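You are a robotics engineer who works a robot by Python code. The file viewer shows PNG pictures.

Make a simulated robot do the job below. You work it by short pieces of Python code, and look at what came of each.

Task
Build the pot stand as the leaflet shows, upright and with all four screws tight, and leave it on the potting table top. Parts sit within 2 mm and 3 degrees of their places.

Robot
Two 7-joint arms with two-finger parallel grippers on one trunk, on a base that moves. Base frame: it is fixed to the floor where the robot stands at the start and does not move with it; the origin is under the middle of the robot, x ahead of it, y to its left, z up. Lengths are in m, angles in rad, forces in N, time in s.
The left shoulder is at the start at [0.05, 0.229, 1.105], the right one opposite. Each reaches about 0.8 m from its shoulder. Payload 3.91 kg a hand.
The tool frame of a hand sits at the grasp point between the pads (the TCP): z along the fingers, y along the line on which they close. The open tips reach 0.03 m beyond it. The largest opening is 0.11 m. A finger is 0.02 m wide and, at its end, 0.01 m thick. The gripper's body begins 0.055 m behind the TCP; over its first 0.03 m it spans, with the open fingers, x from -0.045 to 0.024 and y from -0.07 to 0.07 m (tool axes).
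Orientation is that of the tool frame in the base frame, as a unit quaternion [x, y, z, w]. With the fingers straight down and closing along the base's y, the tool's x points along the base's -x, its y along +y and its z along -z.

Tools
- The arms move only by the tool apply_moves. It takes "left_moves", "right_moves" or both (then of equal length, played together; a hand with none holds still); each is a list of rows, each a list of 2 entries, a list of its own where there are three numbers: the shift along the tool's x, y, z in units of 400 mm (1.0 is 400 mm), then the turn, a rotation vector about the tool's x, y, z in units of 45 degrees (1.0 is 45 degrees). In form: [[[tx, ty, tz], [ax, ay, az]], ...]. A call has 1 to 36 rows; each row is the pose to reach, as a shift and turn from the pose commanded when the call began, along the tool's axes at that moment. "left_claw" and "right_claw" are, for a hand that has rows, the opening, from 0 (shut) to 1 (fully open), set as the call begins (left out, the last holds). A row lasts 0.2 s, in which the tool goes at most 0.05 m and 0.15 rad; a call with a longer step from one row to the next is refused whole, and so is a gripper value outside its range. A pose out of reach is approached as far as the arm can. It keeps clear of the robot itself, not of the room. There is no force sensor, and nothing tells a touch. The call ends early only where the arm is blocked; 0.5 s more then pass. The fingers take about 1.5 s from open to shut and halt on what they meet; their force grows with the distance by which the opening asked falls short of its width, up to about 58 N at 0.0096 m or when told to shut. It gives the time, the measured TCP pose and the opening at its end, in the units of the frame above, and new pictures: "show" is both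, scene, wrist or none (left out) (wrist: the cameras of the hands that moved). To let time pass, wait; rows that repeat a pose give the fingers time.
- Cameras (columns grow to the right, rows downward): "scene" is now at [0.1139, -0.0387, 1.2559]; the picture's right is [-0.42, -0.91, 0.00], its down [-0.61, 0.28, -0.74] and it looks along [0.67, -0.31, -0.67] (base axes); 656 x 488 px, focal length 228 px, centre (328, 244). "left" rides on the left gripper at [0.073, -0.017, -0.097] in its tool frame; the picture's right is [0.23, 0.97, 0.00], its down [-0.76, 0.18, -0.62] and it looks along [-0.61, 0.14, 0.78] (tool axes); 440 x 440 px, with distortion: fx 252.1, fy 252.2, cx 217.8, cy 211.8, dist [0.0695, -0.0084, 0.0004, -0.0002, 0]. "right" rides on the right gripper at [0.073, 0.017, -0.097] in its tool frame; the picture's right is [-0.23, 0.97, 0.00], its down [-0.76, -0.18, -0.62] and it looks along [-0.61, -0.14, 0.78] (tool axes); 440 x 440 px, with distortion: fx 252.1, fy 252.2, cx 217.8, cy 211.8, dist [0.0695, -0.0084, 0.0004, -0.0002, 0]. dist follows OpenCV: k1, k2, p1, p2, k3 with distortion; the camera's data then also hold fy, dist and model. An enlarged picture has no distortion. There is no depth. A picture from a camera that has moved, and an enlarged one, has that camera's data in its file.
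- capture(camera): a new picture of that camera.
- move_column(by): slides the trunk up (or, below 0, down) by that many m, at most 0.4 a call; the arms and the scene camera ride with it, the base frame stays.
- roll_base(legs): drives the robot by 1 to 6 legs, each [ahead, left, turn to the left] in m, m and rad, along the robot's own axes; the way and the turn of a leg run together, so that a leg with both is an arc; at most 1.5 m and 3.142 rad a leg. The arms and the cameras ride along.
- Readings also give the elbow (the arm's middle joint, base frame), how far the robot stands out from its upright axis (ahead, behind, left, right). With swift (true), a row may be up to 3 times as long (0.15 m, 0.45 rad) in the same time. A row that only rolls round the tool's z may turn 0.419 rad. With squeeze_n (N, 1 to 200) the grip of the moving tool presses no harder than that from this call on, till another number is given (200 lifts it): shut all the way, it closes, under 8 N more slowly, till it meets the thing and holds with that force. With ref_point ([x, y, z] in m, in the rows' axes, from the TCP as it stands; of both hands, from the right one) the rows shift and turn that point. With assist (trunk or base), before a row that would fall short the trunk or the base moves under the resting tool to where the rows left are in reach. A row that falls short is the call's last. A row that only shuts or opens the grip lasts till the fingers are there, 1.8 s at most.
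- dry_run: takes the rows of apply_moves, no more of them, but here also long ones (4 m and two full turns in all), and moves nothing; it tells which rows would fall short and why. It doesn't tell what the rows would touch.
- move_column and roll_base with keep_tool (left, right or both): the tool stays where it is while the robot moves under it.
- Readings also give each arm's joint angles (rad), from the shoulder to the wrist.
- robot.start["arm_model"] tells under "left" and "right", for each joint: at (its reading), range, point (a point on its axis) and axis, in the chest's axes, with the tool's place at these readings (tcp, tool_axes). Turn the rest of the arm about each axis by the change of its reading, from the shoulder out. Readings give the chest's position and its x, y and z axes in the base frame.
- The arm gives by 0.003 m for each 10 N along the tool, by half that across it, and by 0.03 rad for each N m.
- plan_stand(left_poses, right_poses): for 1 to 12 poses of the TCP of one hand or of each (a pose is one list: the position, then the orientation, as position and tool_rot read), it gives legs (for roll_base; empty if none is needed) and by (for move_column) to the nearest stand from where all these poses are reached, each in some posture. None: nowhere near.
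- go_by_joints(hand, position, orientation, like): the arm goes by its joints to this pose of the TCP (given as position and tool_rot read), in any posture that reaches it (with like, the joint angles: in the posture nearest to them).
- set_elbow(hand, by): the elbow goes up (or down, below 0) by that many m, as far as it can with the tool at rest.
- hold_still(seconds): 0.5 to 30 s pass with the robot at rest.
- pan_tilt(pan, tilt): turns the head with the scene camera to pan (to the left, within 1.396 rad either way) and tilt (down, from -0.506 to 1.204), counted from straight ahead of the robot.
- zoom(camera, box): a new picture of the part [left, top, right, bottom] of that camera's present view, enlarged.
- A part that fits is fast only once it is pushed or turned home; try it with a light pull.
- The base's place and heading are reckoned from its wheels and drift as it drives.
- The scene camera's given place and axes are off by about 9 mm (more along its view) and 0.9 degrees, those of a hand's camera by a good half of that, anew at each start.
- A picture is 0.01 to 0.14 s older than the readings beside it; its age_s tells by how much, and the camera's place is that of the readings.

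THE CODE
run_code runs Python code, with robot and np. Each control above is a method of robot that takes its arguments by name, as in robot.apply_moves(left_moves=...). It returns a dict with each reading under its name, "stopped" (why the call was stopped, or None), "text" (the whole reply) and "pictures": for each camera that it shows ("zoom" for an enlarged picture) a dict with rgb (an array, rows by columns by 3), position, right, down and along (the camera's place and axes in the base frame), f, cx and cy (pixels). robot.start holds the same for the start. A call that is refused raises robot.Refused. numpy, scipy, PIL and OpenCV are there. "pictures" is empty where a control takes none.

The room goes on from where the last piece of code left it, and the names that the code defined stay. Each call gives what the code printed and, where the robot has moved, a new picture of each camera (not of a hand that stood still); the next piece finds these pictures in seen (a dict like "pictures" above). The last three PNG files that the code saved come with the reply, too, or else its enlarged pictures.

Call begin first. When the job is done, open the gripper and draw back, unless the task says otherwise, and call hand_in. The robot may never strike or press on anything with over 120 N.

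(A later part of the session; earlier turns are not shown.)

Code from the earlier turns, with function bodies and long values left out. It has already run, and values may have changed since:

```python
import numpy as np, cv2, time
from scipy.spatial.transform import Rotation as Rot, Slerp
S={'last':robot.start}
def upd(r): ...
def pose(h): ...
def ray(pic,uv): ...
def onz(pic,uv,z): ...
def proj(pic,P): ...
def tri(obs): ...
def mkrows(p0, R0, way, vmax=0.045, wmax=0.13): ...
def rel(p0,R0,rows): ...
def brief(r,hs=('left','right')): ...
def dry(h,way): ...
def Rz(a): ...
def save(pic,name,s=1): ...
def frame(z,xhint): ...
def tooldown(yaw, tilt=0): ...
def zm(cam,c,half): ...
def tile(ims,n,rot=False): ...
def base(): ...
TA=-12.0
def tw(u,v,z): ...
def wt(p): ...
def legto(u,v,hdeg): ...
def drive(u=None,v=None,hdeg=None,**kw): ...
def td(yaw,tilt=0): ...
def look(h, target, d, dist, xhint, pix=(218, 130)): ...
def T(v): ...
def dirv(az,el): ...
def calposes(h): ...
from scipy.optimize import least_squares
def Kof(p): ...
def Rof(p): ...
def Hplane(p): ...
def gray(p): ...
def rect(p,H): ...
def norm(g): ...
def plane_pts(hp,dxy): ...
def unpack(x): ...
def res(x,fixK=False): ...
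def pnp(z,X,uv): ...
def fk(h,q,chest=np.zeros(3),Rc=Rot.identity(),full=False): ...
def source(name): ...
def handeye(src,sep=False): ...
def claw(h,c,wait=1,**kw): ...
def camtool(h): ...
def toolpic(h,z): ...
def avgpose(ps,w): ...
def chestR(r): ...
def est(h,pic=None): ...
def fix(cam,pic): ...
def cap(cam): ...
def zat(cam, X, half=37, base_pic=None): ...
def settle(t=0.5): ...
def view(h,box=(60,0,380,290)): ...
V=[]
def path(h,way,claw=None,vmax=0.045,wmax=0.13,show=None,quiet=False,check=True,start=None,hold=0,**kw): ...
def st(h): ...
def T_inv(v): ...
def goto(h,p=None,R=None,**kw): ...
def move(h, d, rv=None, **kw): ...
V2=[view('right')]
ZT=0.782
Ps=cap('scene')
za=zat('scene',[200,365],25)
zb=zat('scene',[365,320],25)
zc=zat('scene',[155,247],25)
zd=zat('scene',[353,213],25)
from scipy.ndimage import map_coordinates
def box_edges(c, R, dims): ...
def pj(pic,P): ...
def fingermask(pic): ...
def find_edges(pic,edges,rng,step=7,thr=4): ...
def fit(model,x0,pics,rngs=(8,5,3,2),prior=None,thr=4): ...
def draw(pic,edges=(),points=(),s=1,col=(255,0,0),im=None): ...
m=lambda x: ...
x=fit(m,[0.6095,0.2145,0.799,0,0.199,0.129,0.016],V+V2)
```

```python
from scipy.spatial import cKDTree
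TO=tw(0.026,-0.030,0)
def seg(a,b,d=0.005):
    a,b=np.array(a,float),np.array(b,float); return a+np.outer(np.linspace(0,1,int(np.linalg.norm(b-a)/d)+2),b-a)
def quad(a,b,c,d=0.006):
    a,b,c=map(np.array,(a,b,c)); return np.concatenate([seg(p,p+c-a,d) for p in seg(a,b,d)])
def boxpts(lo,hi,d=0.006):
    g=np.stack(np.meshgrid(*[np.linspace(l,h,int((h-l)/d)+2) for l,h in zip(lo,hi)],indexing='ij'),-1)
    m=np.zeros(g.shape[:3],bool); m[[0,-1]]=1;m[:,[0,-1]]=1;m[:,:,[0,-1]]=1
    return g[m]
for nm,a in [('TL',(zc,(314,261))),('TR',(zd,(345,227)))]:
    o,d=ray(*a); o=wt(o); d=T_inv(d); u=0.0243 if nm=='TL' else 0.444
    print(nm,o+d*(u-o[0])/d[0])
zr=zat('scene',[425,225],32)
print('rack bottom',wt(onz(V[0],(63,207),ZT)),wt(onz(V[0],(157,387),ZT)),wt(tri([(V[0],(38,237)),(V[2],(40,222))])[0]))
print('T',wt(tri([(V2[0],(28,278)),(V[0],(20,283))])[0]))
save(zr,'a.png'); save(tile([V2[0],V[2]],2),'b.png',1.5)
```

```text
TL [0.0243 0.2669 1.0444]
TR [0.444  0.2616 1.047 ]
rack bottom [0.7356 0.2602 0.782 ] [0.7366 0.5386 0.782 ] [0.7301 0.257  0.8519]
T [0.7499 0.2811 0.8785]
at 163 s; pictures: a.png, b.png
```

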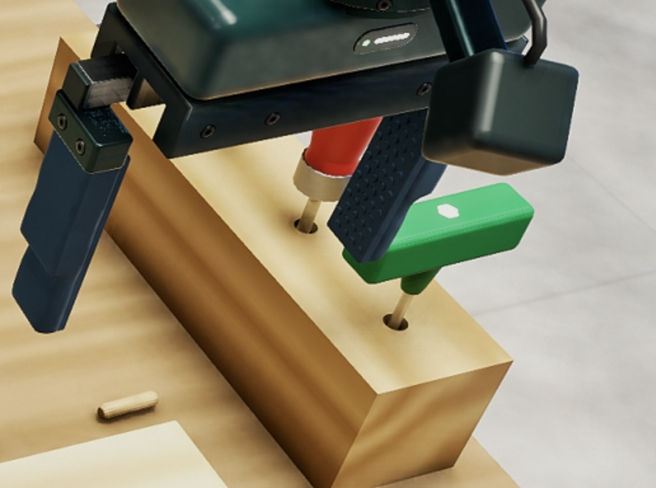

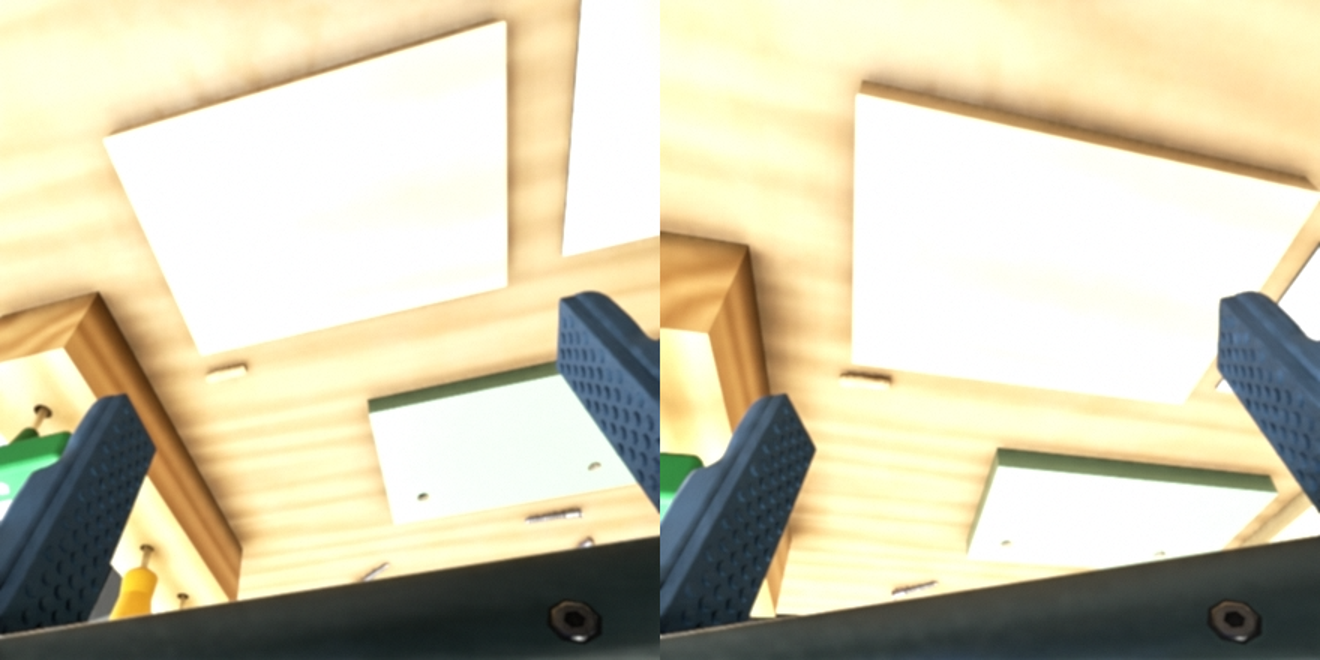

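```python
OB={}
def setob(n,P): OB[n]=cKDTree(np.asarray(P))
setob('leaflet',np.concatenate([quad([0.024,0.114,0.786],[0.445,0.114,0.786],[0.024,0.266,1.047]),quad([0.024,0.114,0.786],[0.445,0.114,0.786],[0.024,0.306,0.786])]+
   [np.concatenate([seg([u,v,0.786],[u,0.245,1.01]) for v in np.linspace(0.12,0.30,30)]) for u in (0.10,0.37)]))
setob('rack',np.concatenate([boxpts([0.735,0.26,0.782],[0.797,0.54,0.864]),boxpts([0.745,0.345,0.86],[0.785,0.525,1.0])]))
setob('tee',boxpts([0.718,0.282,0.885],[0.812,0.308,0.925]))
setob('dryer',np.concatenate([seg([0.785,-0.36,1.27],[0.966,0.23,1.27]),seg([0.785,-0.36,1.27],[1.16,-0.47,0]),seg([0.73,-0.34,0],[1.12,-0.46,1.27]),seg([0.966,0.23,1.27],[1.34,0.12,0]),seg([0.91,0.24,0],[1.3,0.13,1.27])]))
setob('door',quad([-0.76,-1.5,0.5],[-0.76,1.5,0.5],[-0.76,-1.5,1.6],0.03))
def grip_spheres(h,w):
    s=1 if h=='right' else -1; L=[]
    for sy in(-1,1):
        for z in(0.025,0.015,0.005):
            for x in(-0.005,0.005): L.append([x,sy*(w/2+0.005),z,0.005])
        for z in(-0.005,-0.02,-0.035,-0.05,-0.068): L.append([0,sy*(w/2+0.008),z,0.011])
    for x in(-0.03,0.01):
        for y in np.linspace(-0.05,0.05,5): L.append([x,y,-0.07,0.016])
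    for x in(-0.025,0.012):
        for y in np.linspace(-0.045,0.045,4): L.append([x,y,-0.10,0.022])
    L+=[[0,0,-0.135,0.042],[0,0,-0.19,0.056],[0.083,0.019*s,-0.11,0.026],[0.06,0.014*s,-0.135,0.012]]
    return np.array(L)
def shoulder(h,r=None):
    r=r or S['last']; return np.array(r['chest position'])+chestR(r).apply([0.05,0.229 if h=='left' else -0.229,0])
def elbow_near(h,W,E):
    Sh=shoulder(h);d=W-Sh;L=np.linalg.norm(d);d/=L;a,b=0.311,0.301
    k=min((a*a-b*b+L*L)/(2*L),a);n=E-Sh-d*((E-Sh)@d);n/=np.linalg.norm(n)
    return Sh+d*k+n*np.sqrt(a*a-k*k)
def wts(P): return Rz(-TA).apply(np.asarray(P)-TO)
def clearance(h,rows,w=None):
    w=max(S['last'][h+'_grip_width'],w or 0); G=grip_spheres(h,w); E=np.array(S['last'][h+'_elbow']); best={}
    for p,R in rows:
        W=p+R.apply([0,0,-0.19]);E=elbow_near(h,W,E)
        A=np.concatenate([seg(W,E,0.03)[1:],seg(E,shoulder(h),0.04)])
        P=wts(np.concatenate([p+R.apply(G[:,:3]),A,[E]]));rad=np.r_[G[:,3],np.full(len(A),0.048),0.065]
        for n,t in OB.items():
            d=t.query(P)[0]-rad;k=d.argmin()
            if d[k]<best.get(n,(9,))[0]: best[n]=(round(float(d[k]),3),'finger' if k<22 else 'hand' if k<len(G) else 'arm')
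        q=np.maximum(np.maximum([0,0,0.745]-P,P-[0.82,0.69,ZT]),0);d=np.linalg.norm(q,axis=1)-rad;d[:22]=9;k=d.argmin()
        if d[k]<best.get('table',(9,))[0]: best['table']=(round(float(d[k]),3),'hand' if k<len(G) else 'arm')
    return {n:v for n,v in best.items() if v[0]<0.06}
_path0=path
def path(h,way,margin=0.008,ignore=(),start=None,**kw):
    p0,R0=start or est(h)
    c=clearance(h,mkrows(p0,R0,way,0.015,0.1),(kw.get('claw') or 0)*0.11)
    bad={n:v for n,v in c.items() if v[0]<margin and n not in ignore}
    if bad: raise RuntimeError('clearance '+str(c))
    if c and not kw.get('quiet'): print('clear',c)
    r=_path0(h,way,start=(p0,R0),**kw)
    if 'out of reach' in r['text']: raise RuntimeError(r['text'])
    return r
def plan(h,way):
    p0,R0=est(h); rows=mkrows(p0,R0,way,0.045,0.13);k=int(np.ceil(len(rows)/35));sub=rows[k-1::k]+[rows[-1]]
    print(robot.dry_run(**{h+'_moves':rel(p0,R0,sub)})['text'],clearance(h,mkrows(p0,R0,way,0.015,0.1)))
r=goto('right',tw(0.584,0.235,0.86),td(90,0),claw=0.75)
r=goto('right',tw(0.584,0.245,0.835),td(90,0)); settle(); st('right')
```

```text
right uvz [0.584  0.235  0.8586] z [ 0.002  0.001 -1.   ] y [-1.     0.001 -0.002] w 0.083 q [ 1.52  0.96 -2.08  1.44 -1.53  1.02 -2.66] elb [ 0.68 -0.    1.2 ]
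right uvz [0.5852 0.2471 0.8349] z [ 0.001  0.004 -1.   ] y [-1.     0.    -0.001] w 0.083 q [ 1.45  0.9  -2.06  1.34 -1.51  0.98 -2.71] elb [0.67 0.01 1.19]
right uvz [0.5848 0.2471 0.8356] z [ 0.001  0.004 -1.   ] y [-1.    -0.    -0.001] w 0.083 q [ 1.45  0.9  -2.06  1.34 -1.51  0.98 -2.71] elb [0.67 0.01 1.19]
at 166 s; pictures: scene, right
```

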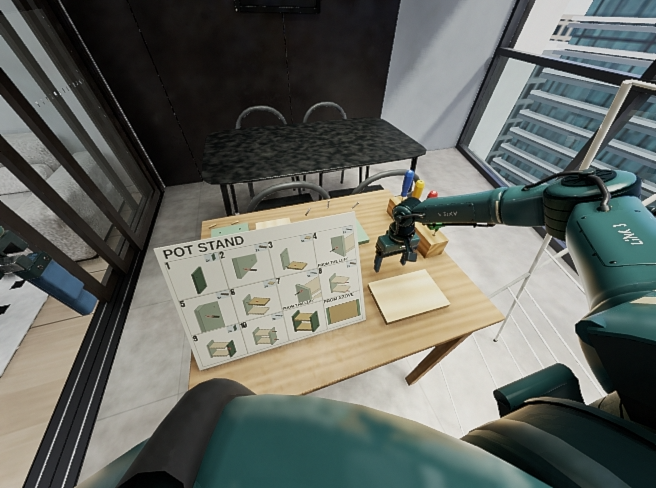

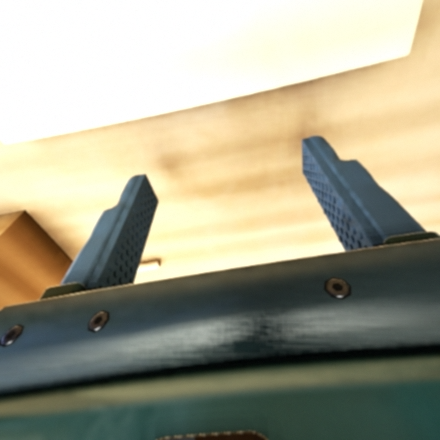

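```python
print(r['text'])
r=goto('right',tw(0.60,0.17,1.02),td(90,0)); settle()
V3=[view('right'),zat('scene',[408,295],50)]
for uv in [(368,283),(424,269),(450,305),(388,322)]: print(wt(onz(cap('scene'),uv,0.798)))
save(V3[0],'a.png',1.5); save(V3[1],'b.png')
```

```text
time: 165.9
left_position: [0.3826, -0.4566, 1.1522]
left_tool_rot: [-0.626, 0.779, -0.003, 0.001]
left_grip_width: 0.1099
left_joint angles: [2.276, 1.129, -1.915, 2.236, -1.154, 1.63, -2.07]
left_elbow: [0.1005, -0.557, 1.3141]
right_position: [1.0212, -0.4343, 0.8348]
right_tool_rot: [-0.629, 0.777, 0.001, 0.002]
right_grip_width: 0.083
right_joint angles: [1.45, 0.895, -2.063, 1.34, -1.51, 0.981, -2.707]
right_elbow: [1.0571, -0.6835, 1.1894]
right joints allow a turn about the tool's z of: [5.76, -0.175]
trunk travel left (down, up): [-0.444, 0.059]
robot x, y, heading: [0.555, -0.8343, 1.347]
stands out: [0.538, 0.295, 0.566, 0.528]
chest position: [0.5516, -0.8319, 1.2248]
chest axes: [[0.2199, 0.9755, 0.0], [-0.9755, 0.2199, 0.0001], [0.0001, 0.0, 1.0]]
head pan, tilt: [-0.298, 0.801]
right uvz [0.6014 0.1708 1.0197] z [-0.001 -0.003 -1.   ] y [-1.     0.001  0.001] w 0.083 q [ 1.87  1.3  -1.97  1.86 -1.52  1.44 -2.62] elb [ 0.73 -0.1   1.25]
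[0.4975 0.2135 0.798 ]
[0.694 0.209 0.798]
[0.6889 0.0762 0.798 ]
[0.4955 0.0842 0.798 ]
at 168 s; pictures: scene, right, a.png, b.png
```

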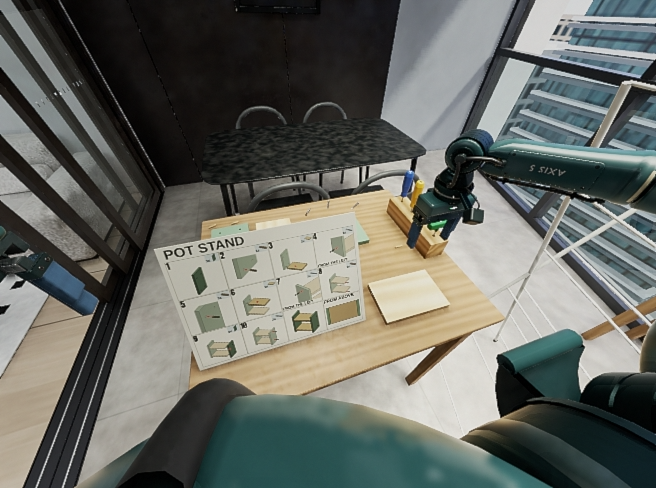

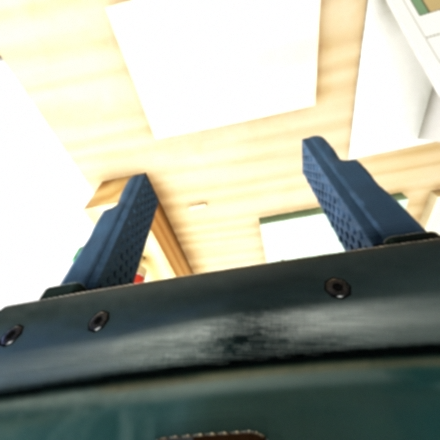

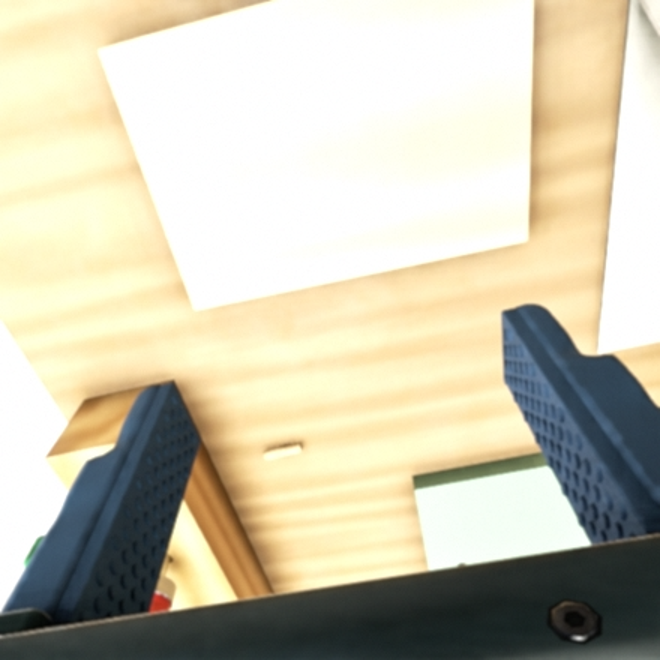

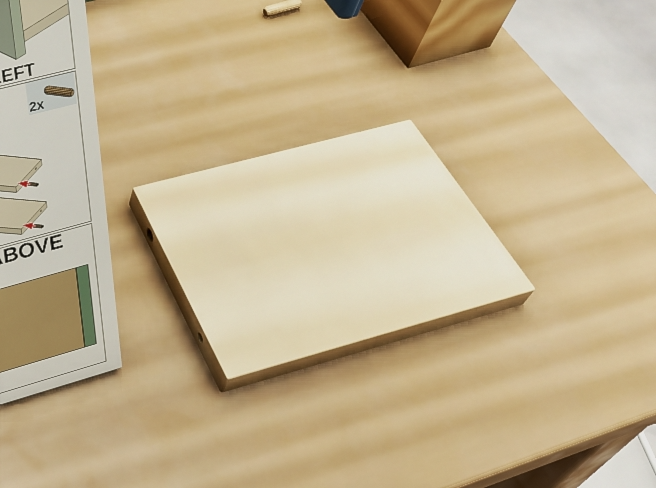

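```python
SH=np.array([0.200,0.130,0.016])
def flat(dims,z0=None): 
    return lambda x:box_edges(tw(x[0],x[1],(x[3] if len(x)>3 else (z0 or ZT))+dims[2]/2),Rz(TA+np.degrees(x[2])),dims)
x=fit(flat(SH),[0.594,0.146,-0.03],V3,rngs=(14,8,4,2)); print(x)
xs=x; yaw0=90+np.degrees(x[2])
r=goto('right',tw(x[0],x[1],0.86),td(yaw0,0),claw=0.6)
r=goto('right',tw(x[0],x[1],0.834),td(yaw0,0)); settle(); st('right')
z0=est('right')[0][2]
for i in range(5):
    move('right',[0,0,-0.002],quiet=True,hold=1); print(i,(est('right')[0][2]-z0+0.002*(i+1))*1e3, est('right')[0][2])
```

```text
n 298 med px 0.45
[ 0.594   0.1465 -0.0262]
right uvz [0.593  0.1468 0.8597] z [-0.005 -0.001 -1.   ] y [-1.     0.027  0.005] w 0.0662 q [ 1.56  1.2  -2.15  1.79 -1.71  1.   -2.5 ] elb [ 0.72 -0.07  1.22]
right uvz [0.5947 0.1465 0.8339] z [ 0.004 -0.    -1.   ] y [-1.     0.026 -0.004] w 0.0662 q [ 1.5   1.17 -2.16  1.74 -1.74  0.93 -2.49] elb [ 0.72 -0.06  1.21]
right uvz [0.5943 0.1466 0.8341] z [ 0.003  0.001 -1.   ] y [-1.     0.025 -0.003] w 0.0662 q [ 1.5   1.17 -2.16  1.74 -1.74  0.93 -2.49] elb [ 0.72 -0.06  1.21]
0 -0.24010435017429893 0.8318967558699557
1 -0.5069402972224281 0.8296299199229076
2 -0.21246813988962632 0.8279243920802404
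3 1.6553953291593635 0.8277922555492894
4 3.564488386788236 0.8277013486069182
at 173 s; pictures: scene, right
```

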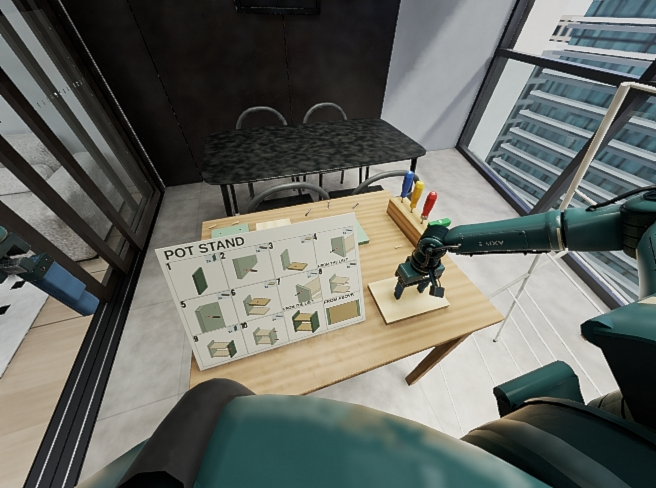

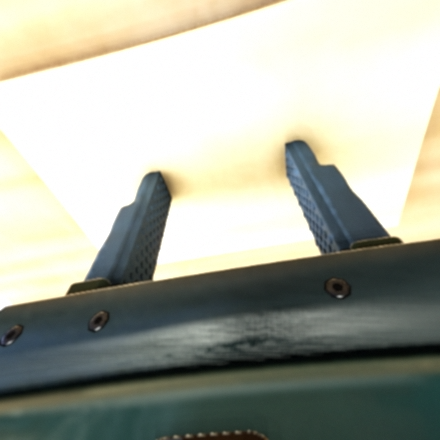

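```python
r=move('right',[0.0,-0.015,0],[0,0,np.radians(-44)],vmax=0.01,wmax=0.08)
z1=zat('scene',[408,300],55)
r=move('right',[0.0,-0.015,0],[0,0,np.radians(-44.5)],vmax=0.01,wmax=0.08)
z2=zat('scene',[408,310],55)
save(tile([z1,z2],2),'a.png')
```

```text
right uvz [0.5948 0.1322 0.8276] z [ 0.003  0.003 -1.   ] y [-0.704  0.711 -0.   ] w 0.0661 q [ 1.43  1.2  -2.1   1.78 -1.8   0.94 -1.7 ] elb [ 0.72 -0.07  1.2 ]
right uvz [0.594  0.1169 0.8281] z [ 0.003  0.003 -1.   ] y [-0.001  1.     0.003] w 0.0656 q [ 1.43  1.25 -2.1   1.84 -1.83  0.95 -0.9 ] elb [ 0.73 -0.08  1.2 ]
at 178 s; pictures: scene, right, a.png
```

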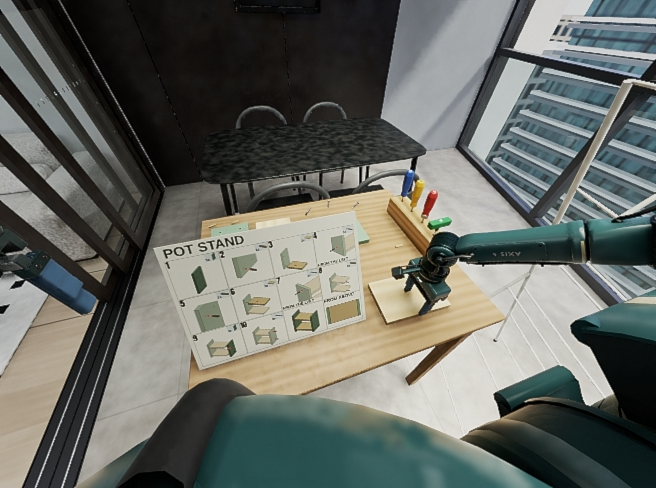

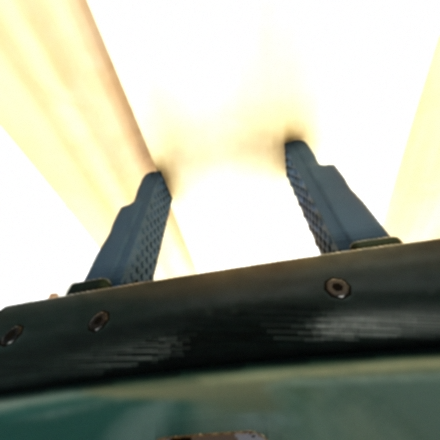

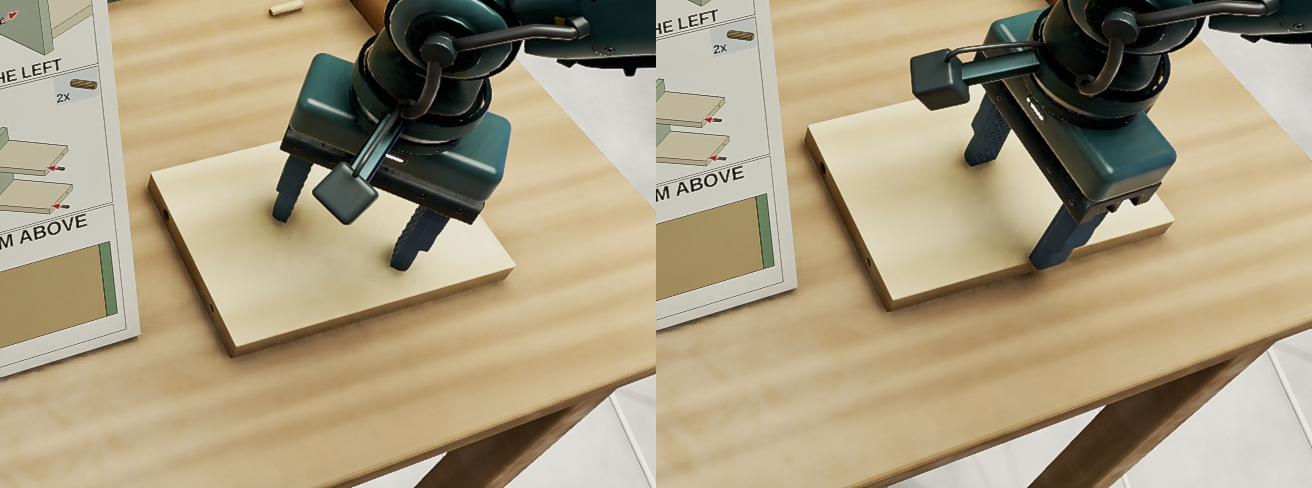

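```python
r=move('right',[0,0.005,0.025])
r=goto('right',tw(0.594,0.16,0.85),td(88.5,0))
r=goto('right',tw(0.594,0.16,0.834),td(88.5,0)); settle()
z1=zat('scene',[408,310],55); x=fit(flat(SH),xs,[z1],rngs=(10,5,2)); print(x)
dz=0.828-0.004-est('right')[0][2]
move('right',[0,0,dz],vmax=0.004,hold=1)
move('right',[0,-0.03,0],vmax=0.006)
z2=zat('scene',[408,310],55)
save(tile([z1,z2],2),'a.png')
```

```text
right uvz [0.594  0.1191 0.8501] z [ 0.005 -0.001 -1.   ] y [ 0.002  1.    -0.001] w 0.0661 q [ 1.47  1.28 -2.07  1.88 -1.81  1.02 -0.91] elb [ 0.73 -0.09  1.2 ]
right uvz [0.5938 0.1616 0.8494] z [ 0.004 -0.002 -1.   ] y [-1.     0.02  -0.004] w 0.0661 q [ 1.55  1.16 -2.15  1.73 -1.69  0.99 -2.52] elb [ 0.72 -0.06  1.21]
right uvz [0.5937 0.1593 0.8328] z [-0.004  0.    -1.   ] y [-1.     0.03   0.004] w 0.0661 q [ 1.51  1.14 -2.15  1.7  -1.7   0.94 -2.51] elb [ 0.72 -0.05  1.2 ]
n 177 med px 0.34
[ 0.5929  0.1448 -0.0343]
right uvz [0.5944 0.1592 0.8281] z [-0. -0. -1.] y [-1.     0.031  0.   ] w 0.0661 q [ 1.49  1.13 -2.15  1.69 -1.7   0.93 -2.51] elb [ 0.72 -0.05  1.2 ]
right uvz [0.5938 0.1329 0.8274] z [ 0.     0.007 -1.   ] y [-1.     0.028 -0.   ] w 0.066 q [ 1.49  1.21 -2.16  1.79 -1.78  0.93 -2.46] elb [ 0.72 -0.07  1.2 ]
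at 185 s; pictures: scene, right, a.png
```

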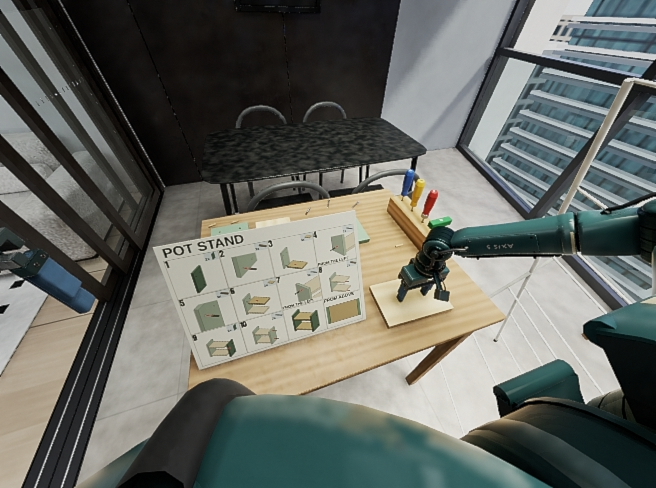

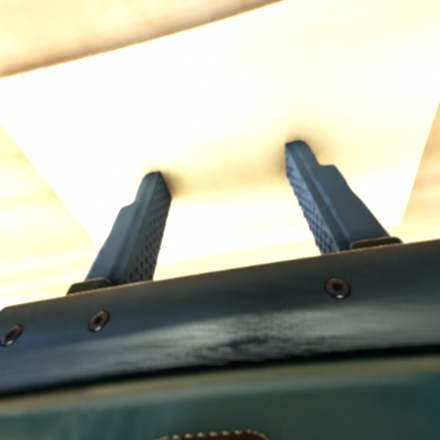

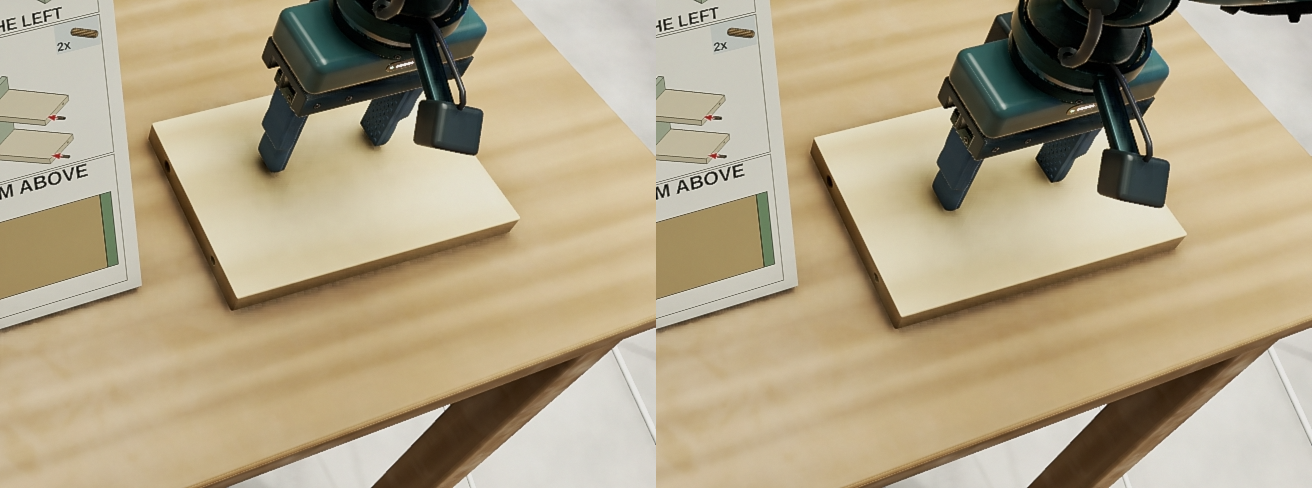

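```python
r=move('right',[0,0,0.03])
r=goto('right',tw(0.594,0.235,0.86),td(90,0),claw=0.95)
z1=zat('scene',[408,310],55); x=fit(flat(SH),[0.593,0.133,-0.03],[z1],rngs=(12,6,2)); print(x)
r=goto('right',tw(x[0],x[1]+0.065+0.025,ZT+0.034),td(90,0),vmax=0.02)
r=goto('right',tw(x[0],0.14,ZT+0.034),td(90,0),vmax=0.01)
z2=zat('scene',[415,330],55);x=fit(flat(SH),[x[0],0.065,0],[z2],rngs=(12,6,2)); print(x)
save(tile([draw(z2,flat(SH)(x))],1),'a.png')
```

```text
right uvz [0.5949 0.129  0.853 ] z [-0.    -0.002 -1.   ] y [-1.     0.029  0.   ] w 0.0661 q [ 1.55  1.26 -2.14  1.85 -1.76  1.01 -2.48] elb [ 0.73 -0.08  1.21]
right uvz [0.5938 0.2368 0.8615] z [-0.001 -0.    -1.   ] y [-1.     0.001  0.001] w 0.105 q [ 1.54  0.98 -2.08  1.44 -1.52  1.04 -2.69] elb [ 0.68 -0.01  1.2 ]
n 197 med px 0.28
[ 0.5917  0.133  -0.0334]
right uvz [0.5915 0.2216 0.8159] z [-0.    -0.001 -1.   ] y [-1.     0.001  0.   ] w 0.105 q [ 1.44  0.95 -2.1   1.42 -1.55  0.94 -2.67] elb [ 0.68 -0.    1.18]
right uvz [0.5911 0.142  0.8152] z [-0.001  0.001 -1.   ] y [-1.     0.001  0.001] w 0.105 q [ 1.46  1.16 -2.15  1.74 -1.77  0.91 -2.49] elb [ 0.72 -0.06  1.19]
n 204 med px 0.47
[ 0.5934  0.0657 -0.0022]
at 190 s; pictures: scene, right, a.png
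```

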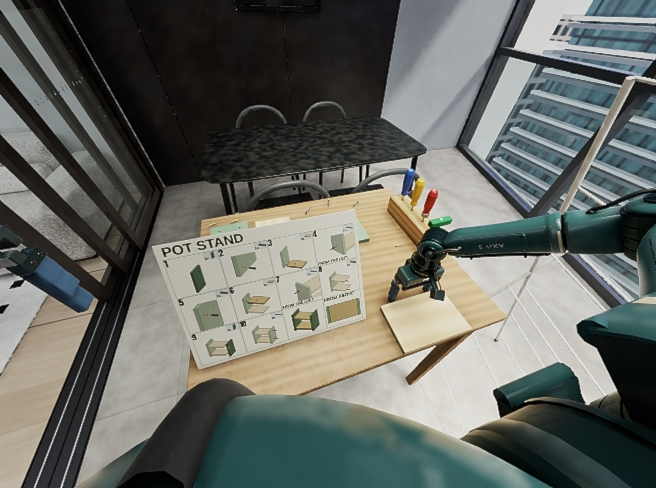

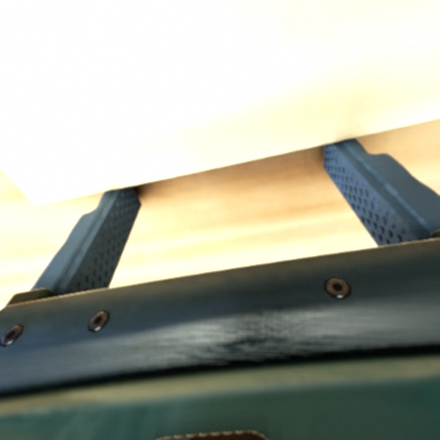

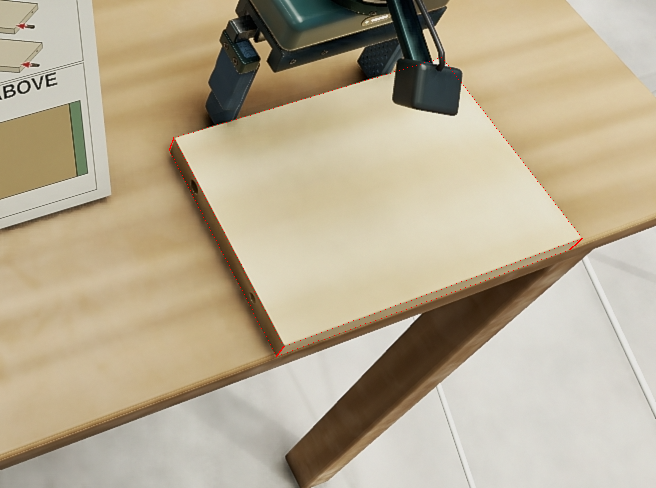

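```python
print(wt(onz(z2,(0,453),ZT)),wt(onz(z2,(650,218),ZT)))
r=move('right',[0,-0.041,0],vmax=0.008)
r=move('right',[0,0.008,0]); r=move('right',[0,0,0.08])
r=goto('right',tw(0.55,0.05,1.02),td(80,20))
z2=zat('scene',[425,340],55);xs=fit(flat(SH),[x[0],0.025,0],[z2],rngs=(12,6,2)); print(xs)
r=goto('right',tw(0.50,0.06,1.12),td(80,20))
print(wt(base()[0]))
r=drive(0.16,-0.36); r=drive(0.16,-0.52); st('right')
```

```text
[0.3313 0.0027 0.782 ] [0.7552 0.0014 0.782 ]
right uvz [0.5907 0.0996 0.8149] z [ 0.     0.001 -1.   ] y [-1.  0. -0.] w 0.105 q [ 1.45  1.27 -2.17  1.88 -1.88  0.91 -2.42] elb [ 0.73 -0.09  1.19]
right uvz [0.5921 0.1086 0.8145] z [-0.001 -0.002 -1.   ] y [-1.     0.001  0.001] w 0.105 q [ 1.45  1.25 -2.16  1.85 -1.85  0.91 -2.44] elb [ 0.73 -0.08  1.19]
right uvz [0.5917 0.108  0.8967] z [-0.002  0.001 -1.   ] y [-1.     0.001  0.002] w 0.105 q [ 1.6   1.39 -2.06  2.01 -1.77  1.16 -2.49] elb [ 0.74 -0.12  1.21]
clear {'dryer': (0.015, 'arm')}
Traceback (most recent call last):
  File "code47", line 4, in <module>
    r=goto('right',tw(0.55,0.05,1.02),td(80,20))
  File "code36", line 30, in goto
    return path(h,[(p0 if p is None else p, R0 if R is None else R)],**kw)
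  File "code41", line 47, in path
    r=_path0(h,way,start=(p0,R0),**kw)
  File "code36", line 9, in path
    if 'every row is in reach' not in t: raise RuntimeError(t)
                                         ^^^^^^^^^^^^^^^^^^^^^
RuntimeError: right hand would fall short: row 4 (row 4: joint 4 at its end (1 is at the shoulder); short by 0.023 m and 0.07 rad; the last pose is in reach with the trunk moved by -0.15 m; with assist the robot looks for a place from which the rows are in reach)
at 193 s; pictures: scene, right
```

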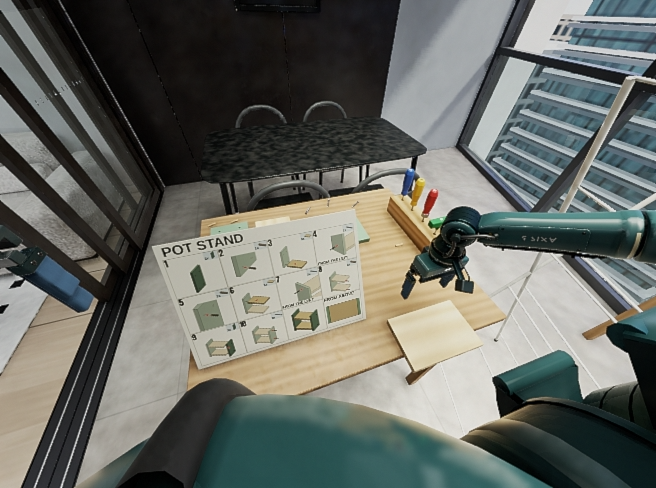

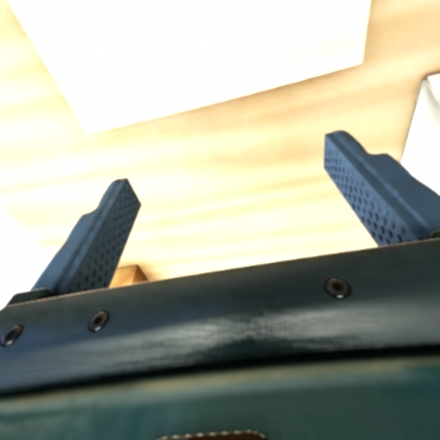

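```python
HELD={'left':None,'right':None}   # spheres in tool frame
_gs=grip_spheres
def grip_spheres(h,w):
    G=_gs(h,w)
    return G if HELD[h] is None else np.concatenate([G,HELD[h]])
def arm_spheres(h):
    p,R=est(h);G=grip_spheres(h,S['last'][h+'_grip_width']);E=np.array(S['last'][h+'_elbow']);W=p+R.apply([0,0,-0.19])
    A=np.concatenate([seg(W,E,0.03)[1:],seg(E,shoulder(h),0.04)])
    return np.concatenate([p+R.apply(G[:,:3]),A,[E]]),np.r_[G[:,3],np.full(len(A),0.048),0.065]
def ride_clear(d,dh,skip=()):
    b,Rb=base();best={}
    for h in('left','right'):
        if h in skip: continue
        P,rad=arm_spheres(h)
        for t in np.linspace(0,1,int(np.linalg.norm(d)/0.015+abs(dh)/0.03)+2):
            Q=wts(Rot.from_euler('z',dh*t).apply(P-b)+b+np.array(d)*t)
            dd={n:(tr.query(Q)[0]-rad).min() for n,tr in OB.items()}
            q=np.maximum(np.maximum([0,0,0.745]-Q,Q-[0.82,0.69,ZT+0.02]),0);dd['table']=(np.linalg.norm(q,axis=1)-rad).min()
            for n,v in dd.items():
                if v<best.get(n,(0.06,))[0]: best[n]=(round(float(v),3),h)
    return best
def drive(u=None,v=None,hdeg=None,margin=0.02,**kw):
    r=S['last'];skip={'both':('left','right')}.get(kw.get('keep_tool'),(kw.get('keep_tool'),))
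    def go(d,dh):
        c=ride_clear(d,dh,skip)
        if c: print('ride clear',c)
        if any(v[0]<margin for v in c.values()): raise RuntimeError('ride clearance')
        dl=base()[1].inv().apply(d)
        return upd(robot.roll_base(legs=[[float(dl[0]),float(dl[1]),float(dh)]],**kw))
    if hdeg is not None:
        dh=np.radians(hdeg+TA)-r['robot x, y, heading'][2]
        if abs(dh)>0.003: r=go(np.zeros(3),dh)
    if u is not None and not r['stopped']: r=go(tw(u,v,0)-base()[0],0)
    print('base',wt(base()[0]),round(np.degrees(r['robot x, y, heading'][2])-TA,2),r['stopped'])
    return r
def column(by,margin=0.02,**kw):
    skip={'both':('left','right')}.get(kw.get('keep_tool'),(kw.get('keep_tool'),))
    c=ride_clear([0,0,by],0,skip)
    if any(v[0]<margin for v in c.values()): raise RuntimeError('ride clearance '+str(c))
    r=upd(robot.move_column(by=float(by),**kw)); print('chest',r['chest position'][2],r['stopped'],c); return r
r=goto('right',tw(0.56,0.10,1.0),td(80,0))
z2=zat('scene',[435,340],55);xs=fit(flat(SH),[0.593,0.025,0],[z2],rngs=(12,6,2)); print(xs)
r=drive(0.205,-0.29); r=drive(0.14,-0.37); r=drive(0.14,-0.52); st('right'); st('left')
```

```text
clear {'dryer': (0.052, 'arm')}
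right uvz [0.5611 0.0991 0.9985] z [-0.003 -0.002 -1.   ] y [-0.985  0.174  0.003] w 0.105 q [ 1.75  1.44 -1.87  2.18 -1.62  1.46 -2.24] elb [ 0.75 -0.14  1.22]
n 228 med px 0.32
[ 0.5932  0.0244 -0.0008]
ride clear {'dryer': (0.041, 'right')}
base [ 0.1978 -0.2841  0.    ] 89.35 None
ride clear {'dryer': (0.046, 'right')}
base [ 0.1441 -0.375   0.    ] 89.23 None
ride clear {'dryer': (0.048, 'right')}
base [ 0.1377 -0.5181  0.    ] 89.35 None
right uvz [ 0.4918 -0.1814  0.9995] z [-0.003 -0.001 -1.   ] y [-0.985  0.173  0.002] w 0.105 q [ 1.75  1.44 -1.87  2.18 -1.62  1.46 -2.24] elb [ 0.67 -0.42  1.22]
left uvz [-0.1022 -0.1897  1.1525] z [ 0.005 -0.003 -1.   ] y [-1.     0.007 -0.005] w 0.1099 q [ 2.29  1.12 -1.91  2.22 -1.14  1.64 -2.07] elb [-0.36 -0.35  1.31]
at 199 s; pictures: scene, right, left, 355_zoom.png
```

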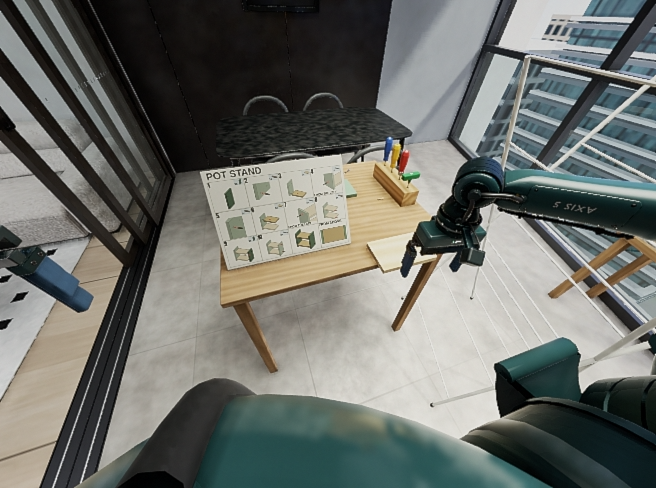

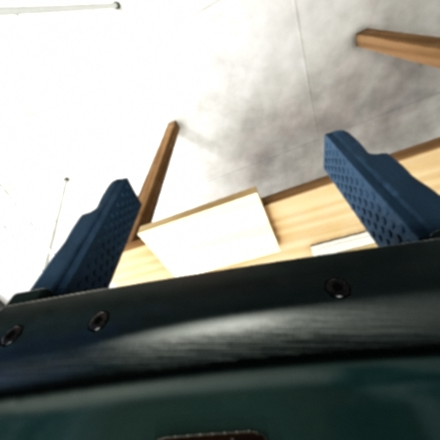

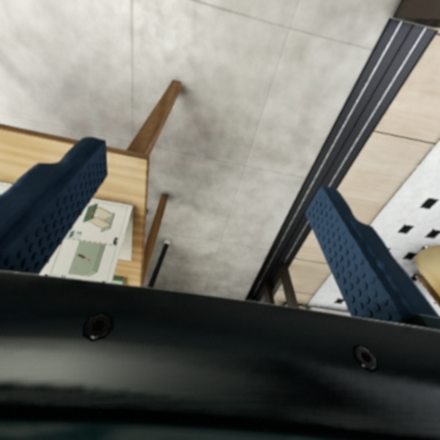

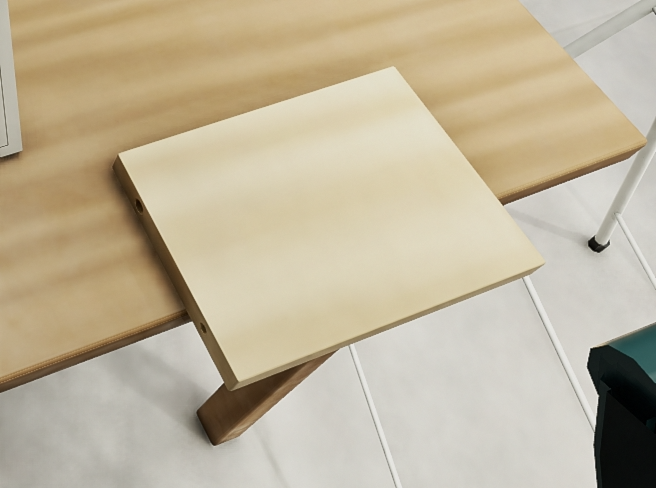

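```python
r=column(-0.13)
def tf(z,x): return Rz(TA)*frame(z,x)
RG=tf([0,1,0],[-1,0,0])
way=[(tw(0.53,-0.14,0.84),td(85,50)),(tw(0.58,-0.11,0.795),RG)]
plan('right',way+[(tw(0.593,-0.034,0.79),RG)])
r=path('right',way,claw=0.5); settle()
zr=view('right'); zs=zat('scene',tw(0.59,0.02,0.79),45)
xs=fit(flat(SH),xs,[zr,zs],rngs=(14,8,4,2)); print(xs)
save(draw(zr,flat(SH)(xs),s=1.5),'a.png'); save(draw(zs,flat(SH)(xs)),'b.png')
```

```text
chest 1.0879 None {}
every row is in reach {}
right uvz [ 0.5801 -0.1106  0.794 ] z [-0.004  1.    -0.001] y [-0.005  0.001  1.   ] w 0.0546 q [-0.62  0.94  0.04  1.85 -1.84 -0.46 -1.99] elb [ 0.62 -0.57  0.93]
n 212 med px 0.32
[ 0.5943  0.0215 -0.002 ]
at 208 s; pictures: scene, right, left, a.png, b.png
```

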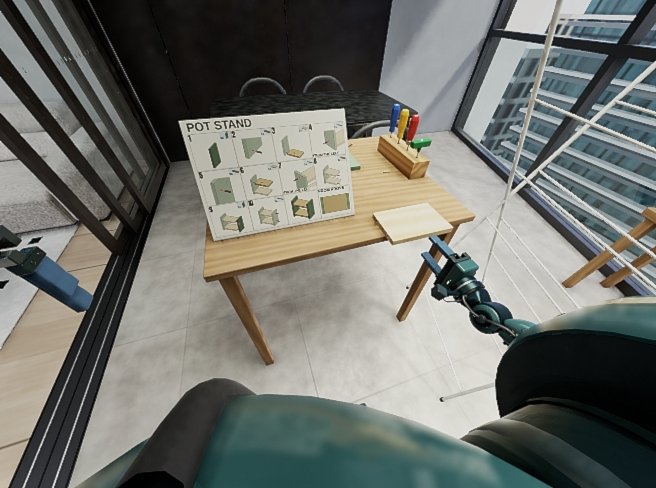

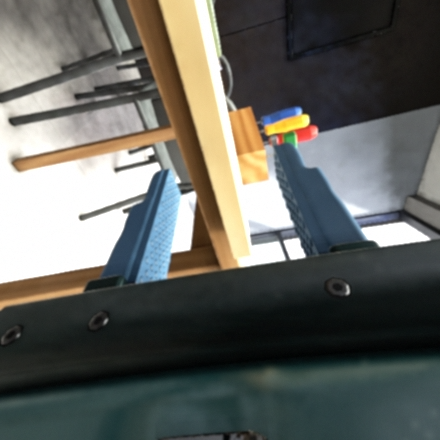

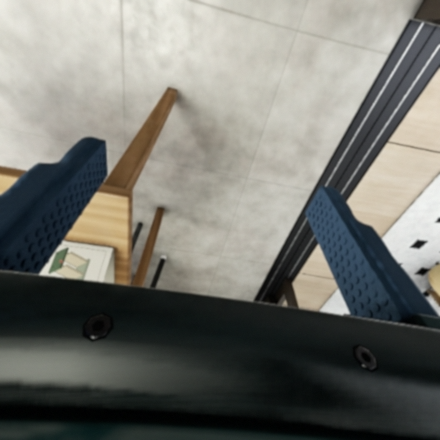

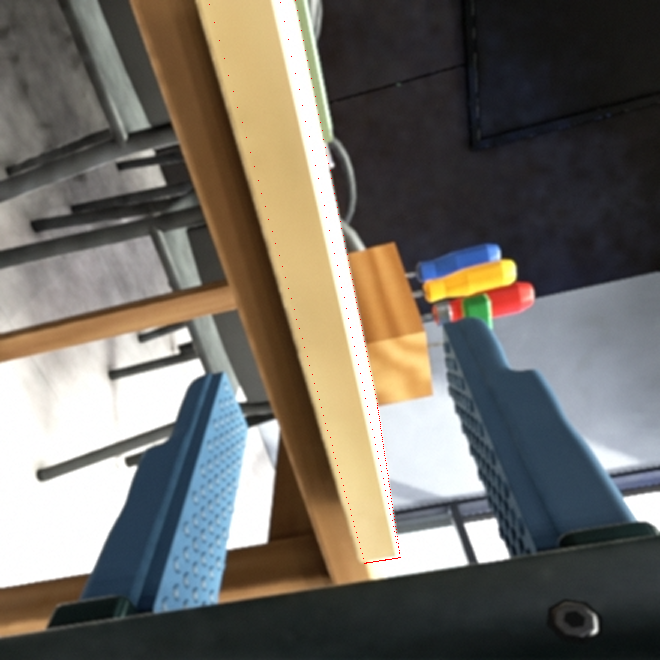

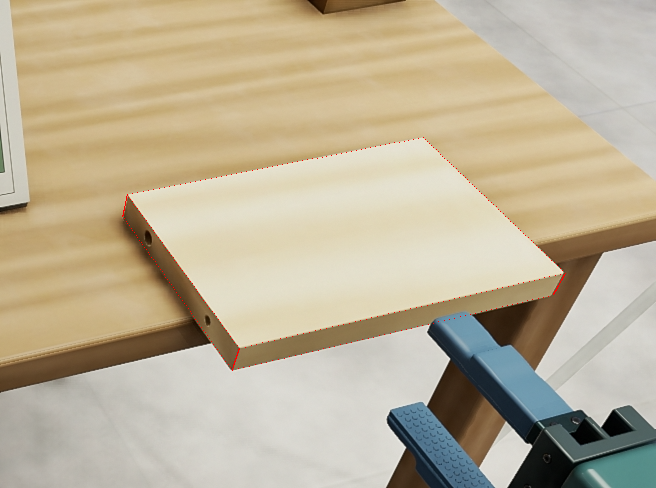

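```python
def onplane(pic,uv,p0,n):
    o,d=ray(pic,uv); return o+d*((np.array(p0)-o)@n)/(d@n)
for uv in [(148,238),(208,320)]: print(wt(onplane(zs,uv,tw(xs[0]-0.1,0,0),T([1,0,0])))-[0,xs[1],ZT])
r=goto('right',tw(xs[0],xs[1]-0.058,0.790),RG,vmax=0.015)
r=claw('right',0); print(r['right_grip_width']); st('right')
r=move('right',[0,0,0.04],vmax=0.01); settle(); st('right')
zs=zat('scene',tw(0.59,0.02,0.83),45); save(zs,'a.png')
```

```text
[0.4943 0.0346 0.0081]
[ 0.4943 -0.0355  0.0085]
right uvz [ 0.5949 -0.0354  0.7902] z [0.004 1.    0.003] y [-0.004 -0.003  1.   ] w 0.0546 q [-0.26  0.92 -0.14  1.63 -1.87 -0.35 -1.95] elb [ 0.61 -0.5   0.9 ]
0.0177
right uvz [ 0.5946 -0.0361  0.7906] z [ 0.004  1.    -0.002] y [-0.001  0.002  1.   ] w 0.0177 q [-0.26  0.92 -0.13  1.64 -1.86 -0.35 -1.96] elb [ 0.62 -0.51  0.9 ]
right uvz [ 0.594  -0.0357  0.8293] z [ 0.002  1.    -0.002] y [0.004 0.002 1.   ] w 0.0176 q [-0.32  0.87  0.05  1.76 -1.72 -0.19 -2.13] elb [ 0.61 -0.52  0.89]
right uvz [ 0.594  -0.0357  0.8294] z [ 0.002  1.    -0.002] y [0.004 0.002 1.   ] w 0.0176 q [-0.32  0.87  0.05  1.76 -1.72 -0.19 -2.13] elb [ 0.61 -0.52  0.89]
at 213 s; pictures: scene, right, a.png
```

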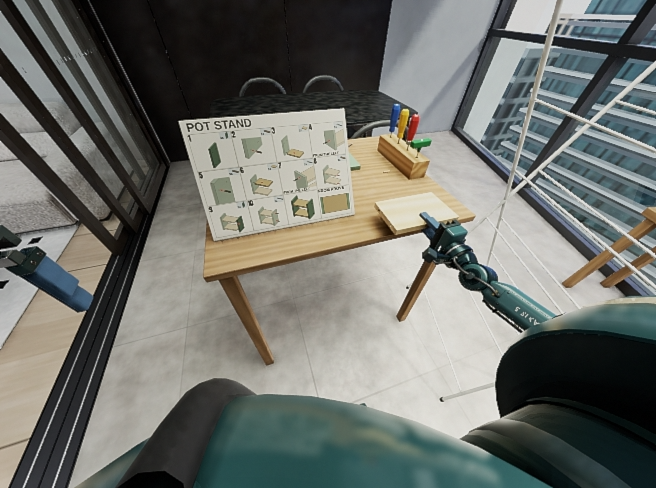

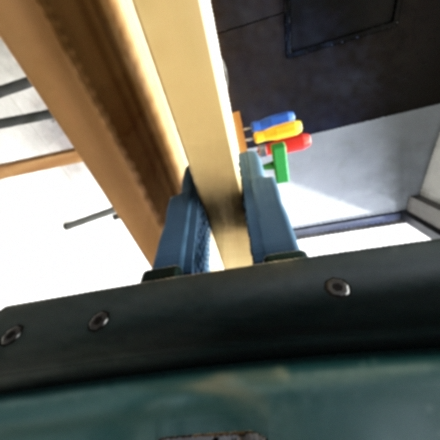

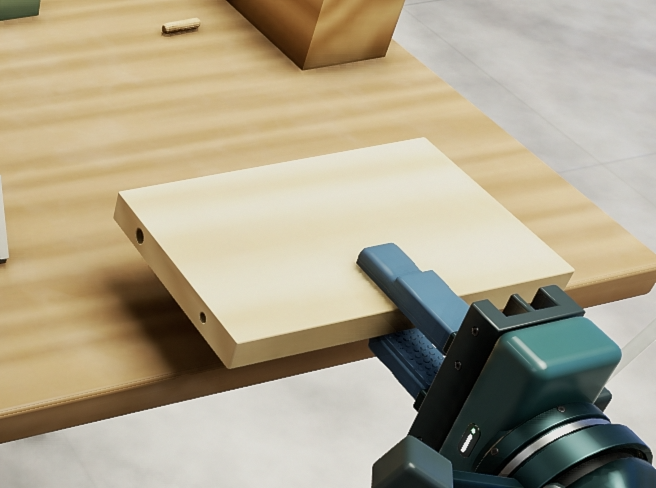

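```python
zr=view('right',(120,0,320,260))
p,R=zr['tcp']
m=lambda x:box_edges(p+R.apply(x[:3]),R*Rot.from_rotvec(x[3:6]),[0.2,x[6],0.13])
x=fit(m,[0,0,0.058,0,0,0,0.017],[zr,zs],rngs=(8,4,2),prior=[.01,.01,.01,.1,.1,.1,.01]);print(x)
save(tile([draw(zr,m(x)),draw(zs,m(x))],2),'a.png',1.3)
```

```text
n 293 med px 0.11
[-0.0008 -0.0006  0.0585 -0.0024 -0.0012 -0.0009  0.0168]
at 213 s; pictures: a.png
```

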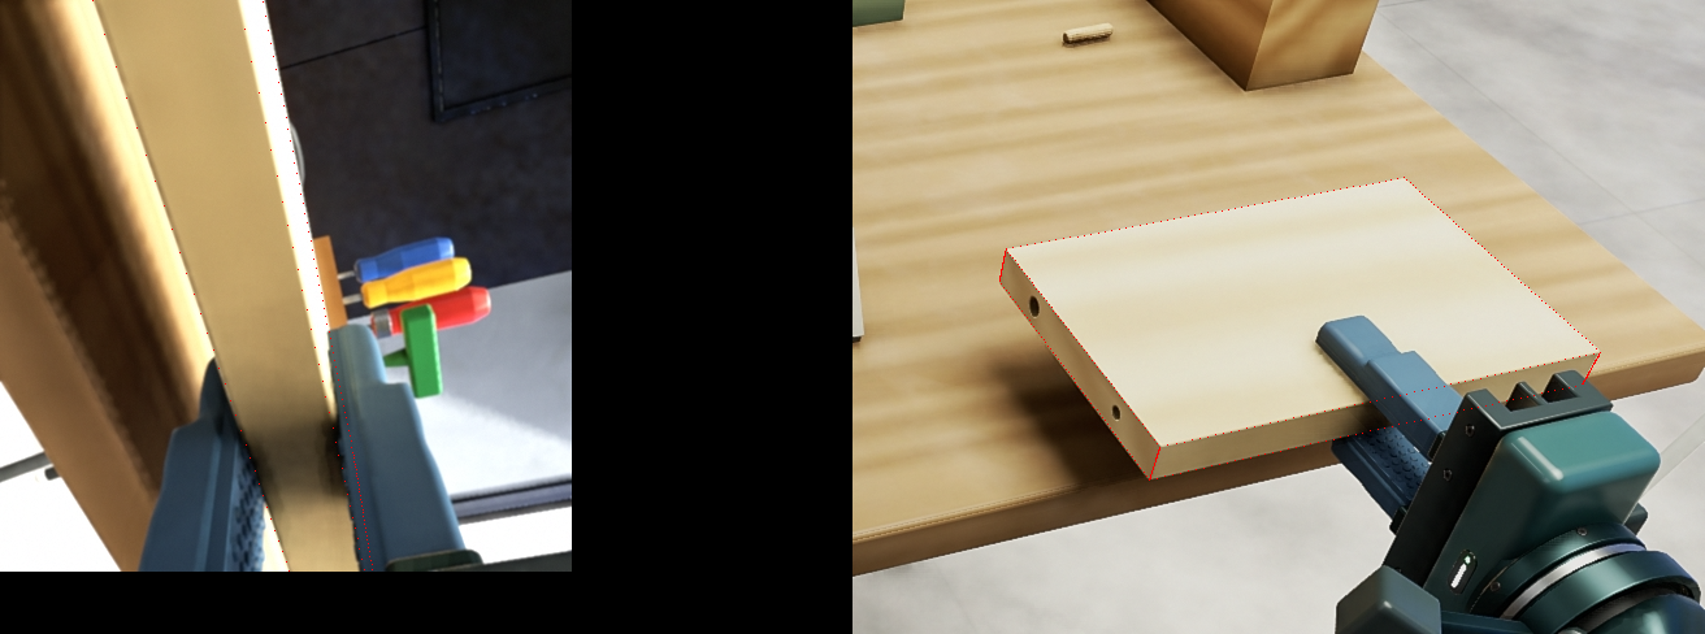

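```python
z1=zat('right',[195,80],37); z2=zat('right',[222,190],37); z3=zat('scene',tw(0.494,0.02,0.83),18)
x2=x.copy(); x2[1]=0;x2[6]=0.018;x2[3]=0;x2[5]=0
save(tile([draw(z,m(x2)) for z in (z1,z2,z3)],3),'a.png')
```

```text
at 213 s; pictures: a.png
```

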